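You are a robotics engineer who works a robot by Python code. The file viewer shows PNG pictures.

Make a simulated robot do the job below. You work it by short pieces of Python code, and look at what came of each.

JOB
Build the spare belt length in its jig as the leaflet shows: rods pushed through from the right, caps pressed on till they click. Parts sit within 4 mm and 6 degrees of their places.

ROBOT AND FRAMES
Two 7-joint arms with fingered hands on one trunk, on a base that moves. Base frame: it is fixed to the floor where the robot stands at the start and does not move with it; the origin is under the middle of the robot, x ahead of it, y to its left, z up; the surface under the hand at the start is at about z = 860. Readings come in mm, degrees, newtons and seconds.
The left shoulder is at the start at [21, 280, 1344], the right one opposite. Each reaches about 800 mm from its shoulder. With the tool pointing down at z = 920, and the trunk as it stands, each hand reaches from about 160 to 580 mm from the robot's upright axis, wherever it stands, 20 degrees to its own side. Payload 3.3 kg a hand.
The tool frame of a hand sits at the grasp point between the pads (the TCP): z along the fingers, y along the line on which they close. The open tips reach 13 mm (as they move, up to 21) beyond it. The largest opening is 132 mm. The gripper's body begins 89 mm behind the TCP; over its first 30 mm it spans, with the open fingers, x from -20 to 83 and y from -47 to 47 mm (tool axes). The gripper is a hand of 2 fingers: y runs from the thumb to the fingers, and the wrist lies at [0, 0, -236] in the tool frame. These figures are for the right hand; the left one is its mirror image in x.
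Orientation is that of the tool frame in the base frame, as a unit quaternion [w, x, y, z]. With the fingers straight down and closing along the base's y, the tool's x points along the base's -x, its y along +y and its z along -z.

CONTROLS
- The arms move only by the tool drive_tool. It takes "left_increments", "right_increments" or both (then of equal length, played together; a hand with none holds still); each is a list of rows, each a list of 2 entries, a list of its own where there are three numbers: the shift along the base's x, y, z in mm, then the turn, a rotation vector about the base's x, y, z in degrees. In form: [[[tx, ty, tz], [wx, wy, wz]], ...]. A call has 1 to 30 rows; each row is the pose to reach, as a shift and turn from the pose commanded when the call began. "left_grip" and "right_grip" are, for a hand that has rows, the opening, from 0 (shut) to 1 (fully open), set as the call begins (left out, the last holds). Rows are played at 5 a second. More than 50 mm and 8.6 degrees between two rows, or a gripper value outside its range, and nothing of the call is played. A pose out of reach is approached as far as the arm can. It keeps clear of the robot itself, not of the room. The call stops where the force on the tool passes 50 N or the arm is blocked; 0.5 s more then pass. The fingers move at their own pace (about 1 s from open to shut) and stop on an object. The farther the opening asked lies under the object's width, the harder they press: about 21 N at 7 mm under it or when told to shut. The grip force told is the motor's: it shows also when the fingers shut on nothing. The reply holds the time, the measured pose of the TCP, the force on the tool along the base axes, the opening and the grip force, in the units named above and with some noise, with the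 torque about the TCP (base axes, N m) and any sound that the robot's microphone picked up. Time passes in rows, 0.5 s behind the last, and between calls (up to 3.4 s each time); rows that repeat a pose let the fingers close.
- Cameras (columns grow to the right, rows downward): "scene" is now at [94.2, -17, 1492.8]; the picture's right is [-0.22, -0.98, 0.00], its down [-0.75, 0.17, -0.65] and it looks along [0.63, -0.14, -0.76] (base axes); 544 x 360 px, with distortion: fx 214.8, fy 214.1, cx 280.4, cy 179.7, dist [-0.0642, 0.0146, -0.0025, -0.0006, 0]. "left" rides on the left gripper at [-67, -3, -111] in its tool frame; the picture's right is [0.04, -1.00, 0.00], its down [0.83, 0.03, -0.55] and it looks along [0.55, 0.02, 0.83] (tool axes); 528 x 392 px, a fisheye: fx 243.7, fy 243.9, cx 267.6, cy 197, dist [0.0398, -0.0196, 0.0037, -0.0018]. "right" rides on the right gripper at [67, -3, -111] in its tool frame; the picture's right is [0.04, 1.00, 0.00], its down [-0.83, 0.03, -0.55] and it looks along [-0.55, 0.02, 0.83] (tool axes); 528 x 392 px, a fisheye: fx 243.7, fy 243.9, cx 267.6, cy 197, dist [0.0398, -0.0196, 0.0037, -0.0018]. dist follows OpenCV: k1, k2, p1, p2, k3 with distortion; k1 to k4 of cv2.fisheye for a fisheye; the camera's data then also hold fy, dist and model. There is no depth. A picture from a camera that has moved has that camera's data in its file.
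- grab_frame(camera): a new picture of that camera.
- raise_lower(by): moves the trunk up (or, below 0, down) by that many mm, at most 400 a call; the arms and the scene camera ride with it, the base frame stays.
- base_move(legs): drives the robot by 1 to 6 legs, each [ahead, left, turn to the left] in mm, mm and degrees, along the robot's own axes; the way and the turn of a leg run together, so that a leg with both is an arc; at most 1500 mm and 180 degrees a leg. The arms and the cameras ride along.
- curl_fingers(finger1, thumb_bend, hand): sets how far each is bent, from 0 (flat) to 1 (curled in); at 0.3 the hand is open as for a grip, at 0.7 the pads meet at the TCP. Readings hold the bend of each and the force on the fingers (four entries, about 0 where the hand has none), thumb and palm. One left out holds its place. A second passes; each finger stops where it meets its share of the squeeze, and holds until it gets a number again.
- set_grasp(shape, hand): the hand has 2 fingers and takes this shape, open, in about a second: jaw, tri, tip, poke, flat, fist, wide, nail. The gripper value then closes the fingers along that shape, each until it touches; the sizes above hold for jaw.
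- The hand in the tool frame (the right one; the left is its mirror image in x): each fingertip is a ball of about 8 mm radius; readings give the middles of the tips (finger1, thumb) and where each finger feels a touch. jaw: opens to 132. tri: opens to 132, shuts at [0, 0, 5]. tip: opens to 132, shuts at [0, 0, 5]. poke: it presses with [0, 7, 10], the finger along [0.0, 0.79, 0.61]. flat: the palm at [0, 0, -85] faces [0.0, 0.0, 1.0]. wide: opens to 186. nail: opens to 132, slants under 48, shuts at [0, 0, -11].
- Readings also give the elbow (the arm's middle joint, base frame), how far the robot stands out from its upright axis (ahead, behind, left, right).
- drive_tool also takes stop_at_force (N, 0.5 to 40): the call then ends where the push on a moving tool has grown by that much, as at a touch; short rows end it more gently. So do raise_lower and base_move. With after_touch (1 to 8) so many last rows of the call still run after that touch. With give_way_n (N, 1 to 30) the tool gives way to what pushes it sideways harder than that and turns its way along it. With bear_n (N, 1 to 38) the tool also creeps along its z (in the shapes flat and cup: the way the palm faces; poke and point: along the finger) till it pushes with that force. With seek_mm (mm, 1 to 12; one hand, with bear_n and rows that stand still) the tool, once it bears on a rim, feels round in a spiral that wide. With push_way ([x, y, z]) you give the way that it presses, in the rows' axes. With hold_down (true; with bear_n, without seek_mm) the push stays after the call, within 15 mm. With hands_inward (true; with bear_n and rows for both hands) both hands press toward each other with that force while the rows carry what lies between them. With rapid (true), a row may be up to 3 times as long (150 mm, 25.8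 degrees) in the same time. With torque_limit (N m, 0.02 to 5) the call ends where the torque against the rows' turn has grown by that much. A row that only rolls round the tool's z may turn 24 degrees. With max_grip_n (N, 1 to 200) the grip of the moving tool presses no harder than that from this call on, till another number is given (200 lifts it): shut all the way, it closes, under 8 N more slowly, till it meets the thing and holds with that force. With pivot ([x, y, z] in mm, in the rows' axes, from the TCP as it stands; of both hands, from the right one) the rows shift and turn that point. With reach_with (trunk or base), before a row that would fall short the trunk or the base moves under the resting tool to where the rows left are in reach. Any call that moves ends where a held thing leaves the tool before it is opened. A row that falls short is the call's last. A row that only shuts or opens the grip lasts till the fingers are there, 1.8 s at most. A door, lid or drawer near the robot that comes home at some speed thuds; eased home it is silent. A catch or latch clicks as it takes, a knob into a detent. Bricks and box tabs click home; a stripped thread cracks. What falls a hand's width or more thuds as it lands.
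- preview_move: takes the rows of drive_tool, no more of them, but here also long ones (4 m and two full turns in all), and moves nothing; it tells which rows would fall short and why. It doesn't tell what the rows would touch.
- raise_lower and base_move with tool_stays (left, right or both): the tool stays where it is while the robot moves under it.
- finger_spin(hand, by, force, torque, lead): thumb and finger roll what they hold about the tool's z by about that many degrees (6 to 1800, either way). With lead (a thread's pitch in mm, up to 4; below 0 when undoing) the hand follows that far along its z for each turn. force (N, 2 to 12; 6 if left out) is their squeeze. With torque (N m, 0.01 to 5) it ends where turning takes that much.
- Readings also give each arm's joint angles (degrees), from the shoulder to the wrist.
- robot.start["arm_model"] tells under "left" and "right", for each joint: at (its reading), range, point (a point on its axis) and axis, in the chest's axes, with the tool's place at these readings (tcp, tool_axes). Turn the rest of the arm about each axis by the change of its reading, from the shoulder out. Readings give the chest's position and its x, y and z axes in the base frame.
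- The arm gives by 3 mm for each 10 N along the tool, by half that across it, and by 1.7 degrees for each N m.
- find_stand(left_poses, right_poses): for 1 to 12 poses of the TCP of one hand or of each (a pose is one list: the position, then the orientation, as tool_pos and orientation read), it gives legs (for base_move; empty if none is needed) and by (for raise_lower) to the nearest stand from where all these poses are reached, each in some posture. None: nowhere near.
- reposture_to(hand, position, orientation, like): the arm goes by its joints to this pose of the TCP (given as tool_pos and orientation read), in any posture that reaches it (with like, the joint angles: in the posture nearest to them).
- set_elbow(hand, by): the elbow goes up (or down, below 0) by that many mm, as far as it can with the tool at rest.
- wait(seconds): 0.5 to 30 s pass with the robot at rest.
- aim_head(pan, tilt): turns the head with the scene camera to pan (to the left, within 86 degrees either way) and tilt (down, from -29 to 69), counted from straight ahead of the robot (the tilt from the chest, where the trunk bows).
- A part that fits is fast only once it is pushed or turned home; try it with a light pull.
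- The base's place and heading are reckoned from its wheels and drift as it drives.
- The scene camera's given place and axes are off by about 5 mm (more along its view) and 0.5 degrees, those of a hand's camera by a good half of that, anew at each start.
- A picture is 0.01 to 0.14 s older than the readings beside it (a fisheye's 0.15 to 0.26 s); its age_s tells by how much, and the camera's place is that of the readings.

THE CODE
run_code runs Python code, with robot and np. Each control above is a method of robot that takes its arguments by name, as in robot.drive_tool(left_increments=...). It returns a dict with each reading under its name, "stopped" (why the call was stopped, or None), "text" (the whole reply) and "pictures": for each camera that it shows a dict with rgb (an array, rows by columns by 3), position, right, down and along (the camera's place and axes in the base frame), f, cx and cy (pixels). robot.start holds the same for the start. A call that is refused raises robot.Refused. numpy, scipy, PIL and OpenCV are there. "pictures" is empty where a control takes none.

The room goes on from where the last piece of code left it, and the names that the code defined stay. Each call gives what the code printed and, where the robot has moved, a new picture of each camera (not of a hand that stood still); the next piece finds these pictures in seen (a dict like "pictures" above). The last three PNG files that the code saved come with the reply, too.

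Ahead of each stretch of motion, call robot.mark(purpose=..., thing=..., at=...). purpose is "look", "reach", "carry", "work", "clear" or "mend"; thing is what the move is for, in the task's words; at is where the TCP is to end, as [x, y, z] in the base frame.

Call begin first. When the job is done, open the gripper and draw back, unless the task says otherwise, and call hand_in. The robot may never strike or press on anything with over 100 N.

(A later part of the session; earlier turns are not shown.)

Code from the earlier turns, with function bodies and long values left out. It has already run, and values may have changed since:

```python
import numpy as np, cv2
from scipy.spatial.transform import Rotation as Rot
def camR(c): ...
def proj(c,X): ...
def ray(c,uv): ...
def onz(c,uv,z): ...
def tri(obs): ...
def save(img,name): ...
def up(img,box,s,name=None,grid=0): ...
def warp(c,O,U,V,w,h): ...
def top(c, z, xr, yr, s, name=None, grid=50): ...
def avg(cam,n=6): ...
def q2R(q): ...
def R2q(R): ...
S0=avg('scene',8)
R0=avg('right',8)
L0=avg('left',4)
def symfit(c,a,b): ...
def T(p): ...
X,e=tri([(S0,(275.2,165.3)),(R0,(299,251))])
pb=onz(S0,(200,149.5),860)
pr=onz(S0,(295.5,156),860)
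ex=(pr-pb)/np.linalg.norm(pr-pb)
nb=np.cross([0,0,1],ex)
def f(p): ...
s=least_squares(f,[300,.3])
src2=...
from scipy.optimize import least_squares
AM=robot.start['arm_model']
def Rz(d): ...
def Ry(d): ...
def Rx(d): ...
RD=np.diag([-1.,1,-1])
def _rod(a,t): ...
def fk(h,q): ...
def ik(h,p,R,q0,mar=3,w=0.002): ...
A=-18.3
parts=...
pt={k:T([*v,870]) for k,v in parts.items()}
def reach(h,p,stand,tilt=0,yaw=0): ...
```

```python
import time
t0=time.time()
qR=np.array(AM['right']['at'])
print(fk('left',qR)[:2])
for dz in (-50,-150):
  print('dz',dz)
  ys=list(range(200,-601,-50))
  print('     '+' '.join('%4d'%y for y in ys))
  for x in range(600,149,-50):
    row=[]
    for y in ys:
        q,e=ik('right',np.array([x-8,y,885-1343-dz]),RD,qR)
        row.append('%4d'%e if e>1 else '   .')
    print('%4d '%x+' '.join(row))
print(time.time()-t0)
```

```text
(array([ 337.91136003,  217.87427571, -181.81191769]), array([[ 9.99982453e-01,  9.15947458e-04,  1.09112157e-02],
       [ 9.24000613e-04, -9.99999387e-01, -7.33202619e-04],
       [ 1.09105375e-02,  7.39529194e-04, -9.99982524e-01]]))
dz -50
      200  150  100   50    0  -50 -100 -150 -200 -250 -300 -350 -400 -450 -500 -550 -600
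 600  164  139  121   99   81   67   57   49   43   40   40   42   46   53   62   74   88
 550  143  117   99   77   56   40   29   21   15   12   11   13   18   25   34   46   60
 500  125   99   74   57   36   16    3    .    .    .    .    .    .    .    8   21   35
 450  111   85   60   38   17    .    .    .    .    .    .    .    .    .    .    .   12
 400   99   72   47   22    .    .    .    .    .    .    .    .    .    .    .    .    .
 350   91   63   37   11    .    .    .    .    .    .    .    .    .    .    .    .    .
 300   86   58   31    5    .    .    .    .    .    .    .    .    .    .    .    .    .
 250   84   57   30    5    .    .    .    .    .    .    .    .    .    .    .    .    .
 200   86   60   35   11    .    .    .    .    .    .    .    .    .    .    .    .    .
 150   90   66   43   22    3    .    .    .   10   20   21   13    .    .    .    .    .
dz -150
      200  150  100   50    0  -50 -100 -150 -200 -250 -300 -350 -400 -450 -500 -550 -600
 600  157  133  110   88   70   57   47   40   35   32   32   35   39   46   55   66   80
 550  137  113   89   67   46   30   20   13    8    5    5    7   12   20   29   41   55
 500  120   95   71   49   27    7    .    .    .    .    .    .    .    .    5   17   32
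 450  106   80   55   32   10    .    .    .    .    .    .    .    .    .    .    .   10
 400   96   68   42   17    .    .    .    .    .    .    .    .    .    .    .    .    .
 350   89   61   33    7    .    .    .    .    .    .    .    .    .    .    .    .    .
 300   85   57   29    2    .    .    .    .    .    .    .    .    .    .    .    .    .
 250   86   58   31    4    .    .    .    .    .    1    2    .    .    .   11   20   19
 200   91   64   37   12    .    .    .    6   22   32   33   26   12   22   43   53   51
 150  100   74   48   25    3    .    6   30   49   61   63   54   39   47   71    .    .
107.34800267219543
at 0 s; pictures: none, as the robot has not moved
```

```python
robot.mark(purpose='reach',thing='white belt module',at=[690,-130,875])
r=robot.base_move(legs=[[217,66,0]]); print(r['text'])
r=robot.raise_lower(by=-70); print(r['text'])
```

```text
clock: 2.7
left_tool_pos: [536.6, 533.6, 1139.6]
left_orientation: [-0.001, -0.001, 1.0, 0.0]
left_ft_force: [0.0, -0.3, -0.4]
left_moment: [-0.02, 0.03, 0.0]
left_width: 131.9
left_finger_force: 0.0
left_shape: jaw
left_bend: [0.3, 0.3]
left_finger forces: [0.0, 0.0, 0.1, 0.1, 0.0, 0.1]
left_fingertips: [[0.5, 73.6, 4.8], [0.2, -74.7, 5.3]]
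left_joint angles: [119.5, -8.6, 101.7, 109.4, 73.4, 24.9, -101.5]
left_elbow: [493.3, 332.7, 1483.4]
right_tool_pos: [562.6, -150.2, 1156.9]
right_orientation: [-0.001, -0.001, 1.0, 0.001]
right_ft_force: [0.2, -0.4, -0.1]
right_moment: [0.0, -0.03, -0.01]
right_width: 132.0
right_finger_force: 0.0
right_shape: jaw
right_bend: [0.3, 0.3]
right_finger forces: [0.0, 0.1, 0.0, 0.0, 0.0, 0.0]
right_fingertips: [[-0.2, 73.7, 5.2], [-0.6, -74.4, 4.7]]
right_joint angles: [126.2, 29.5, -110.7, 115.9, -74.5, 26.8, 84.5]
right_elbow: [459.2, -331.0, 1493.8]
trunk travel left (down, up): [-625.0, 136.0]
robot x, y, heading: [215.5, 67.5, 0.2]
stands out: [415.0, 295.0, 549.0, 466.0]
chest position: [221.8, 67.1, 1344.0]
chest axes: [[1.0, 0.0034, -0.0071], [-0.0034, 1.0, -0.0004], [0.0071, 0.0004, 1.0]]
head pan, tilt: [-12.6, 49.6]
clock: 4.2
left_tool_pos: [537.0, 533.6, 1071.2]
left_orientation: [-0.001, -0.002, 1.0, 0.0]
left_ft_force: [-0.3, 0.1, -0.1]
left_moment: [-0.01, 0.02, -0.02]
left_width: 131.9
left_finger_force: 0.0
left_shape: jaw
left_bend: [0.3, 0.3]
left_finger forces: [0.0, 0.0, 0.0, 0.0, 0.0, 0.0]
left_fingertips: [[0.5, 73.6, 4.8], [0.2, -74.7, 5.3]]
left_joint angles: [113.1, -9.2, 92.8, 108.2, 83.7, 21.3, -99.7]
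left_elbow: [507.5, 330.2, 1385.6]
right_tool_pos: [562.7, -150.3, 1087.0]
right_orientation: [0.0, -0.001, 1.0, 0.0]
right_ft_force: [0.4, 0.8, 1.1]
right_moment: [-0.01, -0.01, 0.03]
right_width: 132.0
right_finger_force: 0.1
right_shape: jaw
right_bend: [0.3, 0.3]
right_finger forces: [0.0, 0.1, 0.0, 0.0, 0.1, 0.1]
right_fingertips: [[-0.2, 73.7, 5.2], [-0.6, -74.4, 4.7]]
right_joint angles: [119.7, 31.1, -100.6, 115.3, -83.6, 24.2, 83.3]
right_elbow: [471.4, -342.1, 1399.0]
trunk travel left (down, up): [-555.0, 206.0]
robot x, y, heading: [215.3, 67.5, 0.2]
stands out: [414.0, 295.0, 549.0, 468.0]
chest position: [221.8, 67.8, 1274.0]
chest axes: [[0.9999, 0.0034, -0.0134], [-0.0034, 1.0, -0.0002], [0.0134, 0.0003, 0.9999]]
head pan, tilt: [-12.6, 49.6]
at 4 s; pictures: scene, right, left
```

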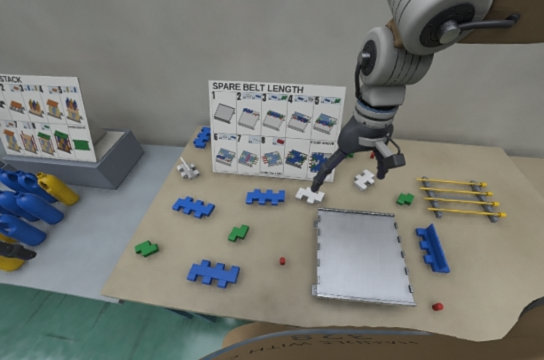

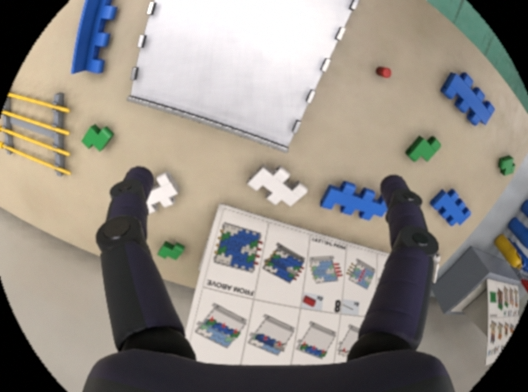

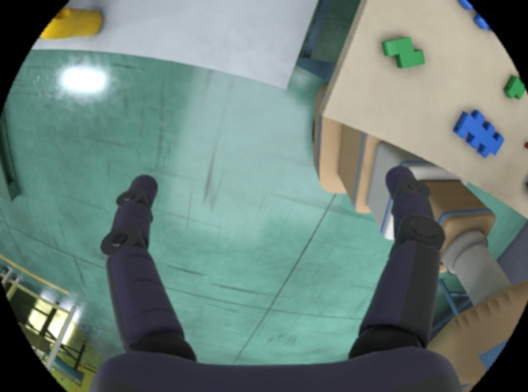

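```python
S1=avg('scene',8); R1=avg('right',8); L1=avg('left',4)
eu=Rz(A)[:,0]; ev=Rz(A)[:,1]; ez=np.array([0,0,1.])
upv=np.cos(np.radians(30))*ez+np.sin(np.radians(30))*eu
def leaf(c,s=3,xr=(-10,430),yr=(-10,310),name=None):
    im=warp(c,pb+xr[0]*(-ev)+yr[1]*upv,-ev/s,-upv/s,int((xr[1]-xr[0])*s),int((yr[1]-yr[0])*s))
    if name: save(im,name)
    return im
leaf(S1,3,name='a.png'); leaf(R1,3,name='b.png')
def topT(c,z,ur,vr,s,name=None,grid=20,ang=None):
    Rm=Rz(A if ang is None else ang); e1=Rm[:,0]; e2=Rm[:,1]
    h=int((ur[1]-ur[0])*s); w=int((vr[1]-vr[0])*s)
    im=warp(c,ur[1]*e1+vr[1]*e2+z*ez,-e2/s,-e1/s,w,h)
    if grid:
        for x in np.arange(np.ceil(ur[0]/grid)*grid,ur[1],grid):
            v=int(round((ur[1]-x)*s)); cv2.putText(im,str(int(x)),(2,v+4),0,.4,(255,0,255),1)
            for y in np.arange(np.ceil(vr[0]/grid)*grid,vr[1],grid):
                u=int(round((vr[1]-y)*s)); cv2.drawMarker(im,(u,v),(255,0,255),cv2.MARKER_CROSS,5,1)
        for y in np.arange(np.ceil(vr[0]/grid)*grid,vr[1],grid):
            u=int(round((vr[1]-y)*s)); cv2.putText(im,str(int(y)),(u-14,12),0,.4,(255,0,255),1)
    if name: save(im,name)
    return im
topT(R1,875,(420,820),(-320,340),2,'c.png',40);
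```

```text
at 4 s; pictures: a.png, b.png, c.png
```

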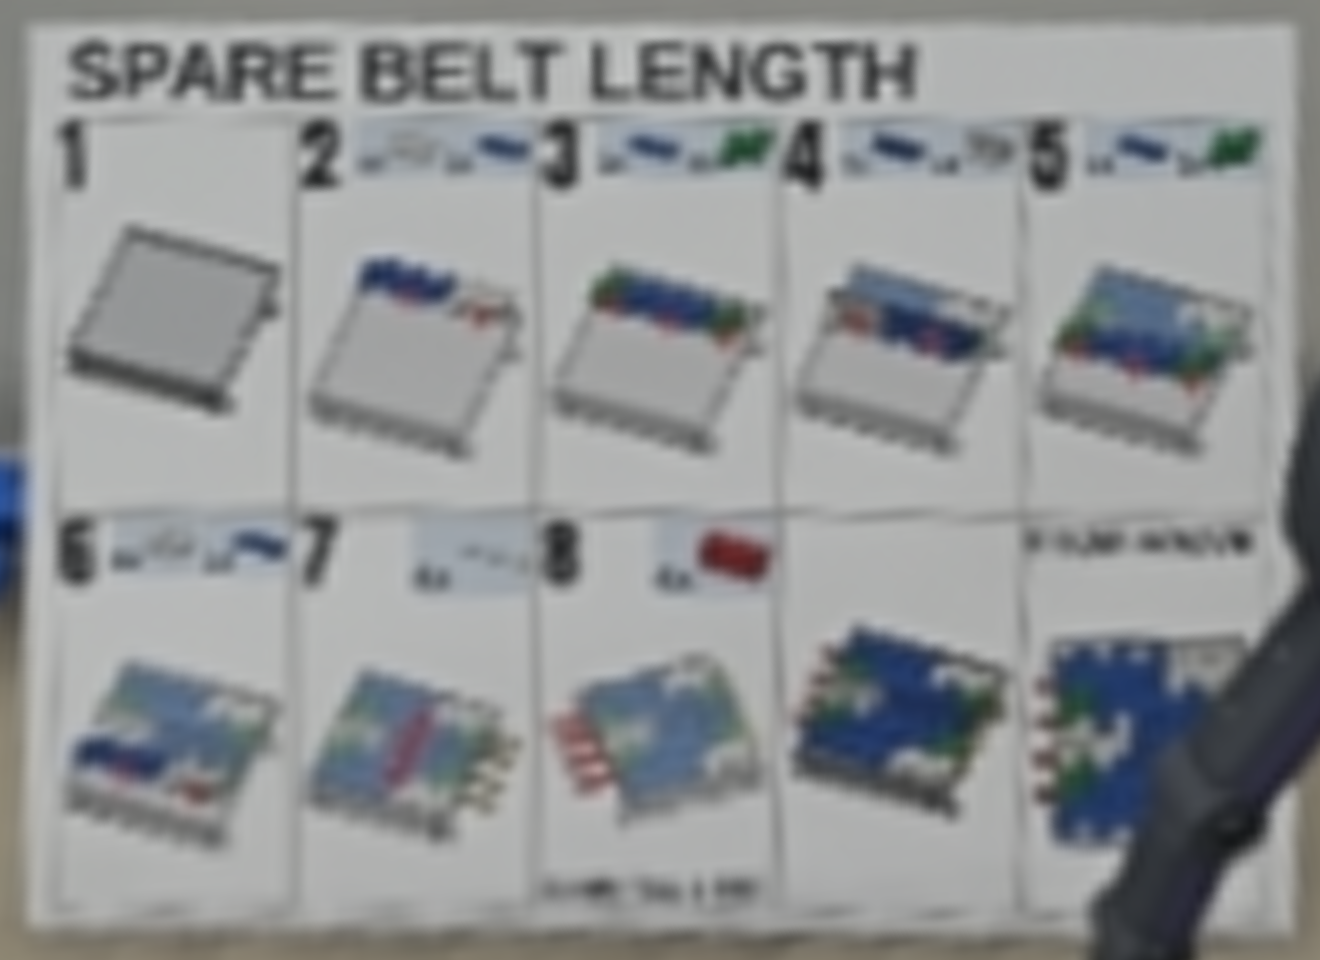

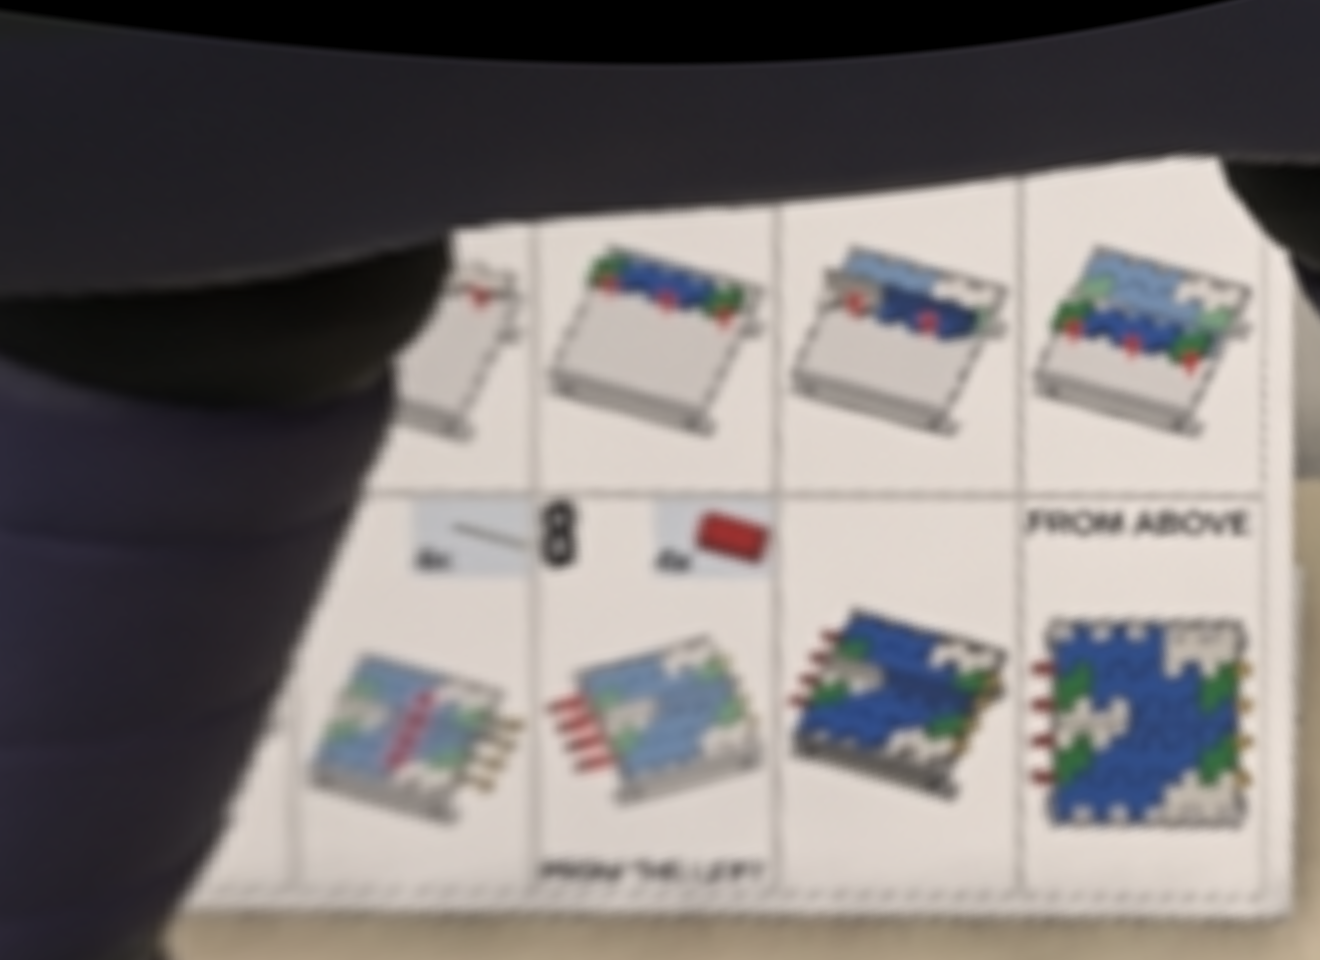

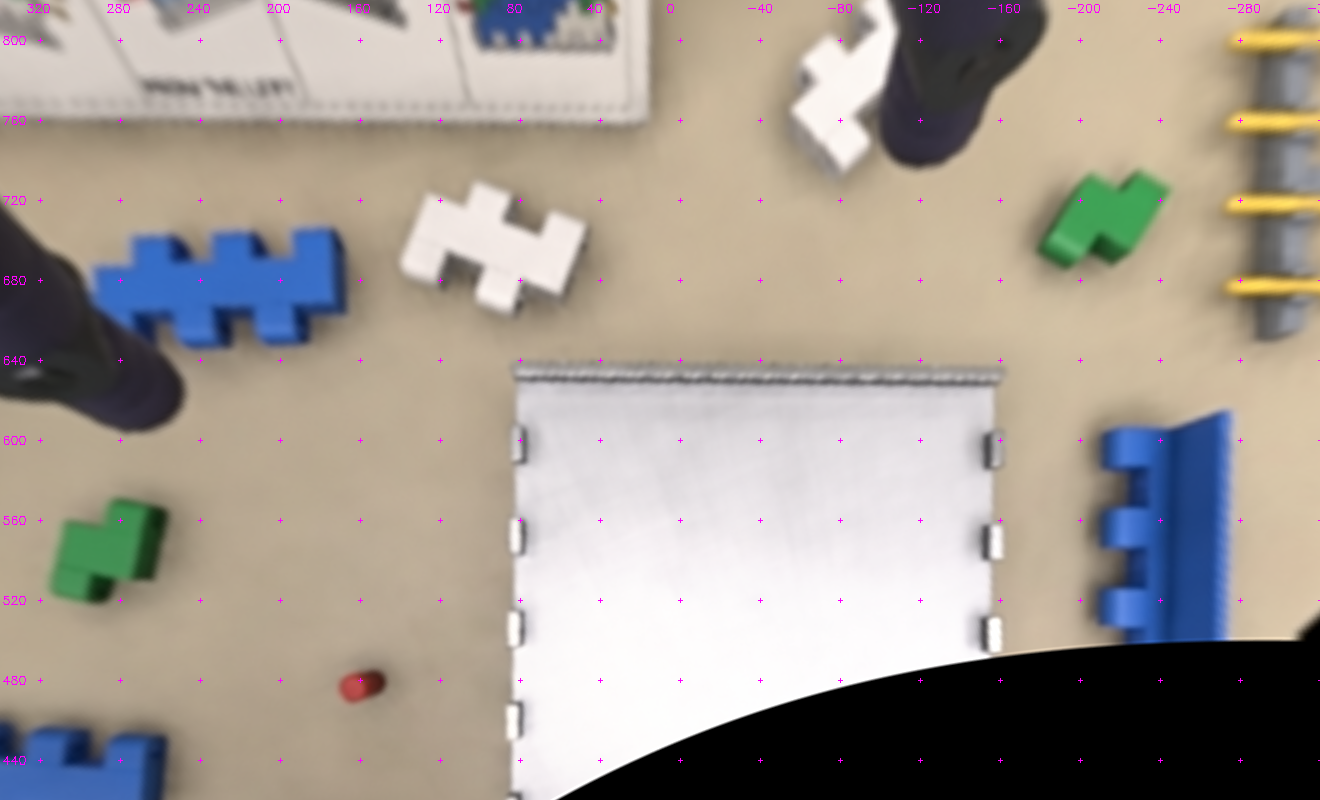

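```python
src3=r'''
from scipy.spatial.transform import Slerp
ST={}
def upd(r):
    for k,v in r.items():
        if k!='pictures': ST[k]=v
    return r
def pose(h): return np.array(ST[h+'_tool_pos'],float),q2R(ST[h+'_orientation'])
def B(u,v,z): return Rz(A)@np.array([u,v,z],float)
def T(p): return np.asarray(p,float)@Rz(A)
def ori(yaw,tilt=0): return Rz(A+yaw)@Ry(-tilt)@RD
def brief(r,h):
    hs=[h] if h in('left','right') else ['left','right']
    for h in hs:
        p=np.array(r[h+'_tool_pos']); R=q2R(r[h+'_orientation'])
        e=Rot.from_matrix(Rz(-A)@R@RD.T).as_euler('ZYX',degrees=True)
        print(h,'uvz',T(p).round(1),'ypr',e.round(1),'F',T(r[h+'_ft_force']).round(1),'M',T(r[h+'_moment']).round(2),'w',r[h+'_width'],'gf',r[h+'_finger_force'],'tips',r[h+'_fingertips'],'q',r[h+'_joint angles'])
    extra=[l for l in r['text'].split('\n') if not l.startswith(('left_','right_','trunk travel','robot x','stands out','chest','head pan'))]
    print('stopped:',r['stopped'],extra)
def mkrows(h,wps,step=35,astep=6.5,blend=30,n=None,hold=0,start=None):
    p0,R0=pose(h) if start is None else start
    Ps=[p0]+[np.array(w[0],float) for w in wps]; Rs=[R0]
    for w in wps: Rs.append(Rs[-1] if w[1] is None else w[1])
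    cost=[max(np.linalg.norm(Ps[i+1]-Ps[i])/step,np.degrees(Rot.from_matrix(Rs[i+1]@Rs[i].T).magnitude())/astep,1e-3) for i in range(len(wps))]
    cs=np.r_[0,np.cumsum(cost)]; N=600
    t=np.linspace(0,cs[-1],N); Pd=np.stack([np.interp(t,cs,np.array(Ps)[:,k]) for k in range(3)],1)
    for i in range(1,len(Ps)-1):
        l0=np.linalg.norm(Ps[i]-Ps[i-1]); l1=np.linalg.norm(Ps[i+1]-Ps[i])
        if min(l0,l1)<1e-3: continue
        b0=min(blend/l0,.45); b1=min(blend/l1,.45)
        ta=cs[i]-b0*cost[i-1]; tb=cs[i]+b1*cost[i]
        a=Ps[i]+(Ps[i-1]-Ps[i])*b0; b=Ps[i]+(Ps[i+1]-Ps[i])*b1
        m=(t>ta)&(t<tb); s=((t[m]-ta)/(tb-ta))[:,None]
        Pd[m]=(1-s)**2*a+2*s*(1-s)*Ps[i]+s*s*b
    sl=Slerp(cs,Rot.from_matrix(np.array(Rs)))
    if n is None: n=int(np.ceil(cs[-1]))+(1 if cs[-1]>1.5 else 0)
    wgt=np.ones(n)
    if n>=3: wgt[0]=.6; wgt[-1]=.45
    s=np.cumsum(wgt)/wgt.sum()*cs[-1]; s=np.minimum(s,cs[-1])
    rows=[]
    for si in s:
        p=np.array([np.interp(si,t,Pd[:,k]) for k in range(3)])
        R=sl(si).as_matrix()
        rows.append([[float(x) for x in p-p0],[float(x) for x in np.degrees(Rot.from_matrix(R@R0.T).as_rotvec())]])
    return rows+[rows[-1]]*hold
def go(h,wps,grip=None,step=35,astep=6.5,blend=30,n=None,hold=0,show=True,**kw):
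    rows=mkrows(h,wps,step,astep,blend,n,hold)
    a={h+'_increments':rows}
    if grip is not None: a[h+'_grip']=float(grip)
    r=upd(robot.drive_tool(**a,**kw))
    if show: brief(r,h)
    return r
def pv(h,wps,**k):
    r=robot.preview_move(**{h+'_increments':mkrows(h,wps,**k)}); print(r['text']); return r
'''
open('lib3.py','w').write(src3); exec(src3)
upd(r); 
X,e=tri([(R0,(299,251)),(R1,proj(R1,B(696,93,875)))]);print(T(X),e)
wp=[(B(692,91,965),ori(-16))]
pv('right',wp); pv('right',wp+[(B(694,92,875),None)])
```

```text
[699.71844143  94.3137686  868.75626948] [array([ 0.2, -0.1]), array([-0.3,  0.1])]
every row is in reach
right fingertips at the last pose, as now bent (base frame): [[726.0, -70.0, 961.0], [643.0, -192.0, 961.0]]
every row is in reach
right fingertips at the last pose, as now bent (base frame): [[728.0, -70.0, 871.0], [645.0, -192.0, 871.0]]
at 4 s; pictures: scene
```

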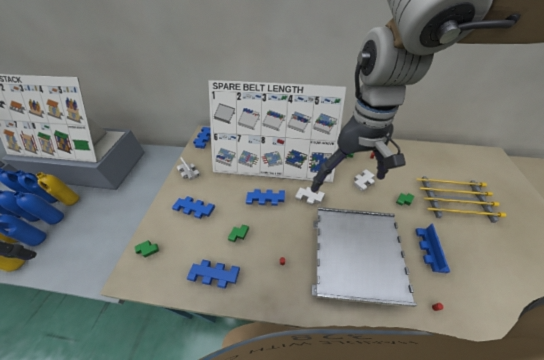

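```python
robot.mark(purpose='reach',thing='white belt module',at=list(B(696,93,880)))
r=go('right',[(B(690,91,985),ori(-16))])
R2=avg('right',8); S2=avg('scene',6)
leaf(R2,3,name='a.png')
topT(R2,876,(610,770),(0,300),4.4,'b.png',20)
up(S2['rgb'],(240,100,400,240),7,'c.png');
```

```text
right uvz [689.1  90.7 988.3] ypr [-15.9  -0.   -0.1] F [ 0.6 -0.   0.2] M [-0.03 -0.01  0.  ] w 132.0 gf 0.0 tips [[-0.2, 73.7, 5.2], [-0.6, -74.4, 4.7]] q [107.5, 13.2, -119.6, 74.7, -69.4, 22.3, 95.7]
stopped: None ['clock: 6.5', "right joints allow a turn about the tool's z of: [80.0, -280.0]"]
at 7 s; pictures: scene, right, a.png, b.png, c.png
```

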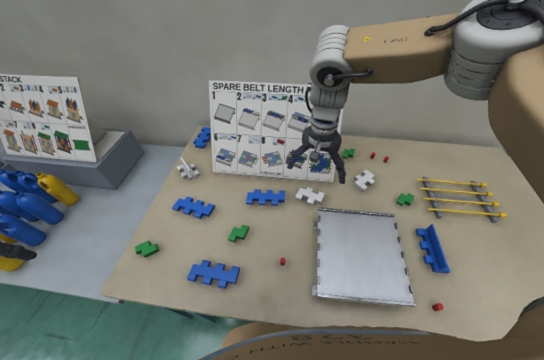

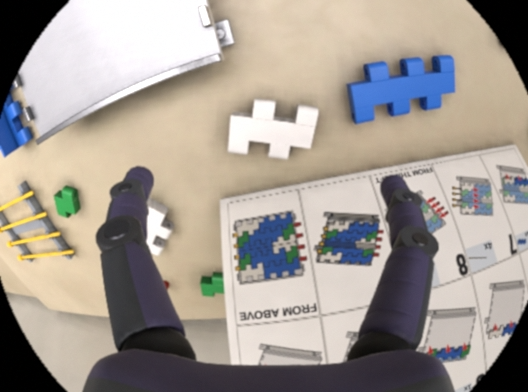

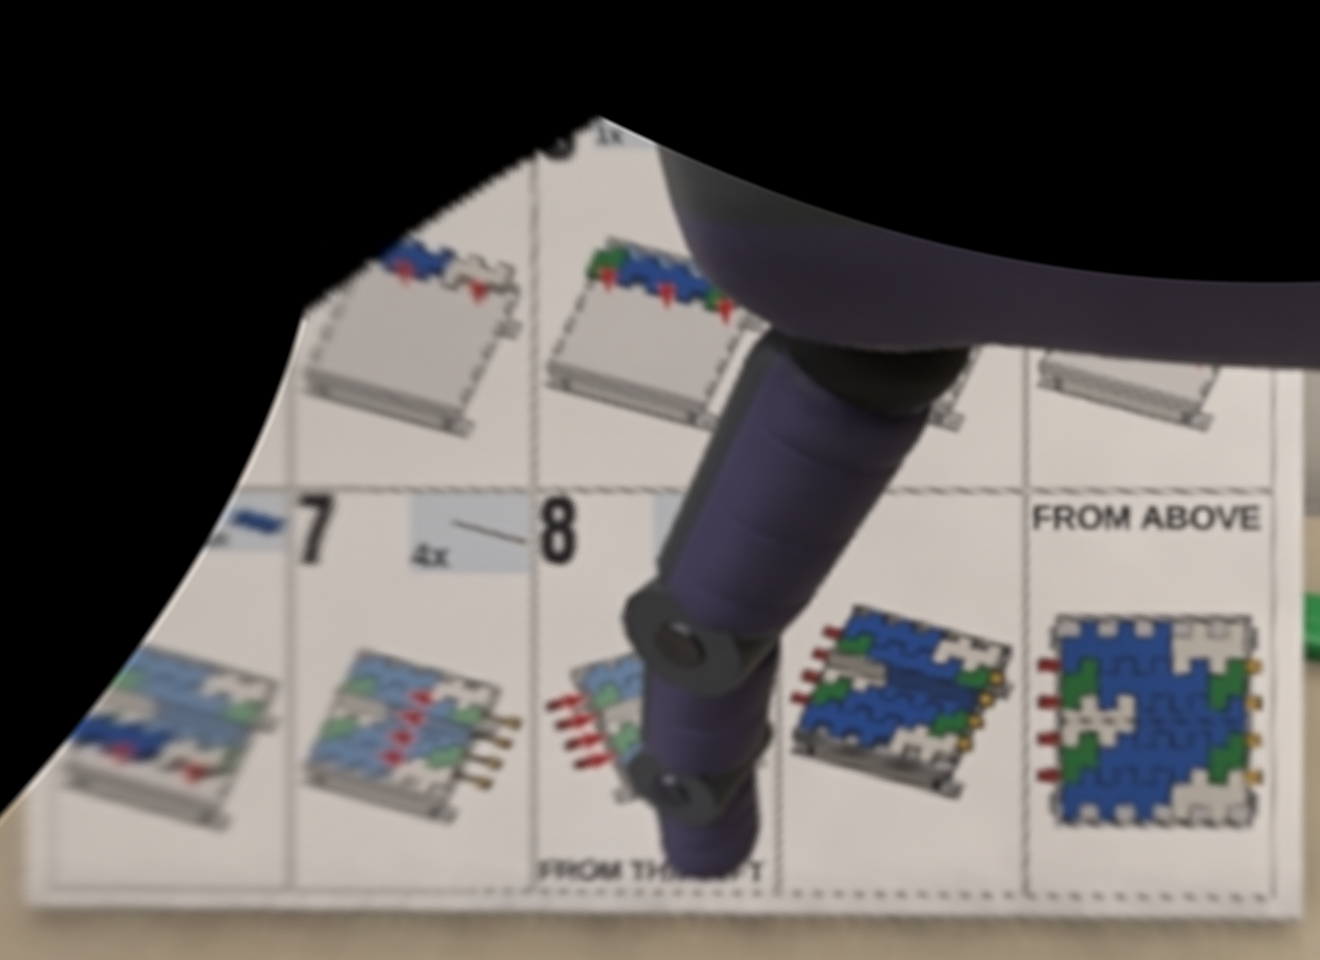

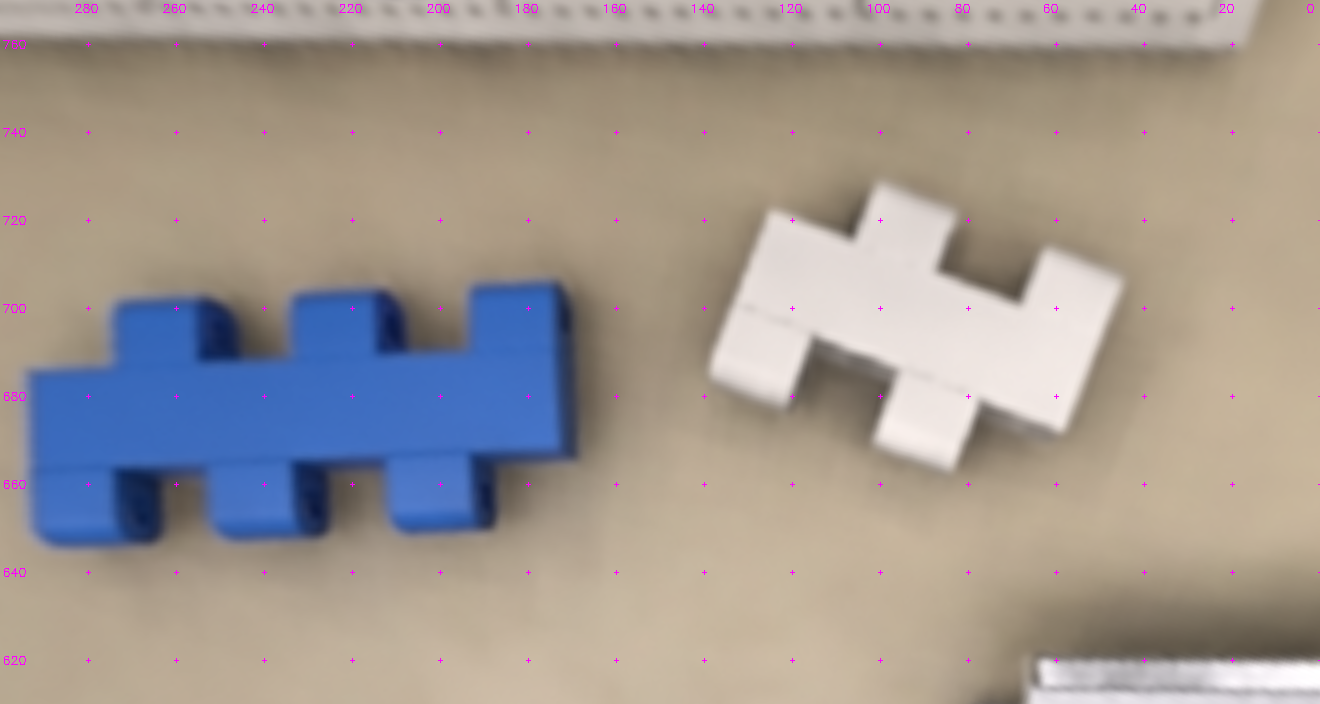

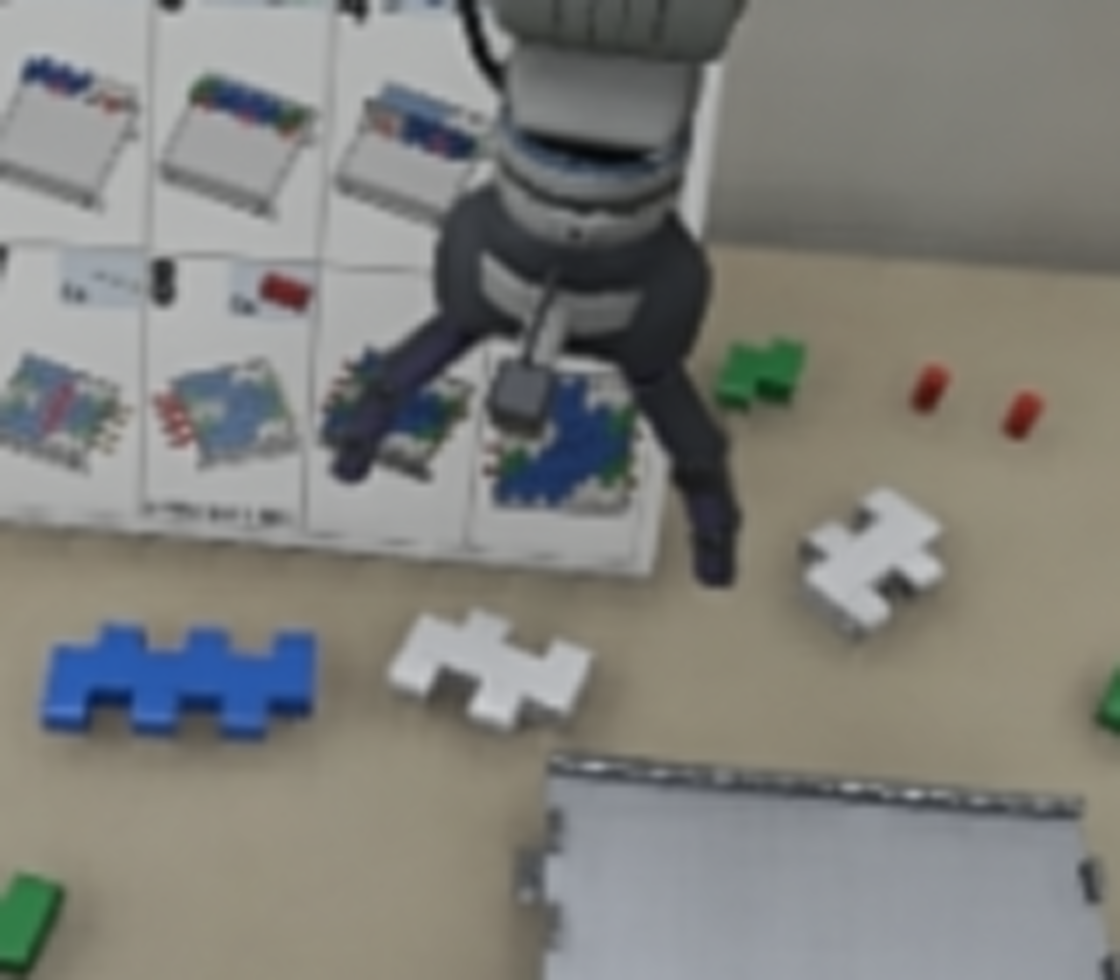

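```python
leaf(R2,8,xr=(240,420),yr=(10,140),name='a.png')
up(R2['rgb'],(0,0,260,160),5.3,'b.png',10)
up(R2['rgb'],(215,45,470,170),5.5,'c.png',10);
```

```text
at 7 s; pictures: a.png, b.png, c.png
```

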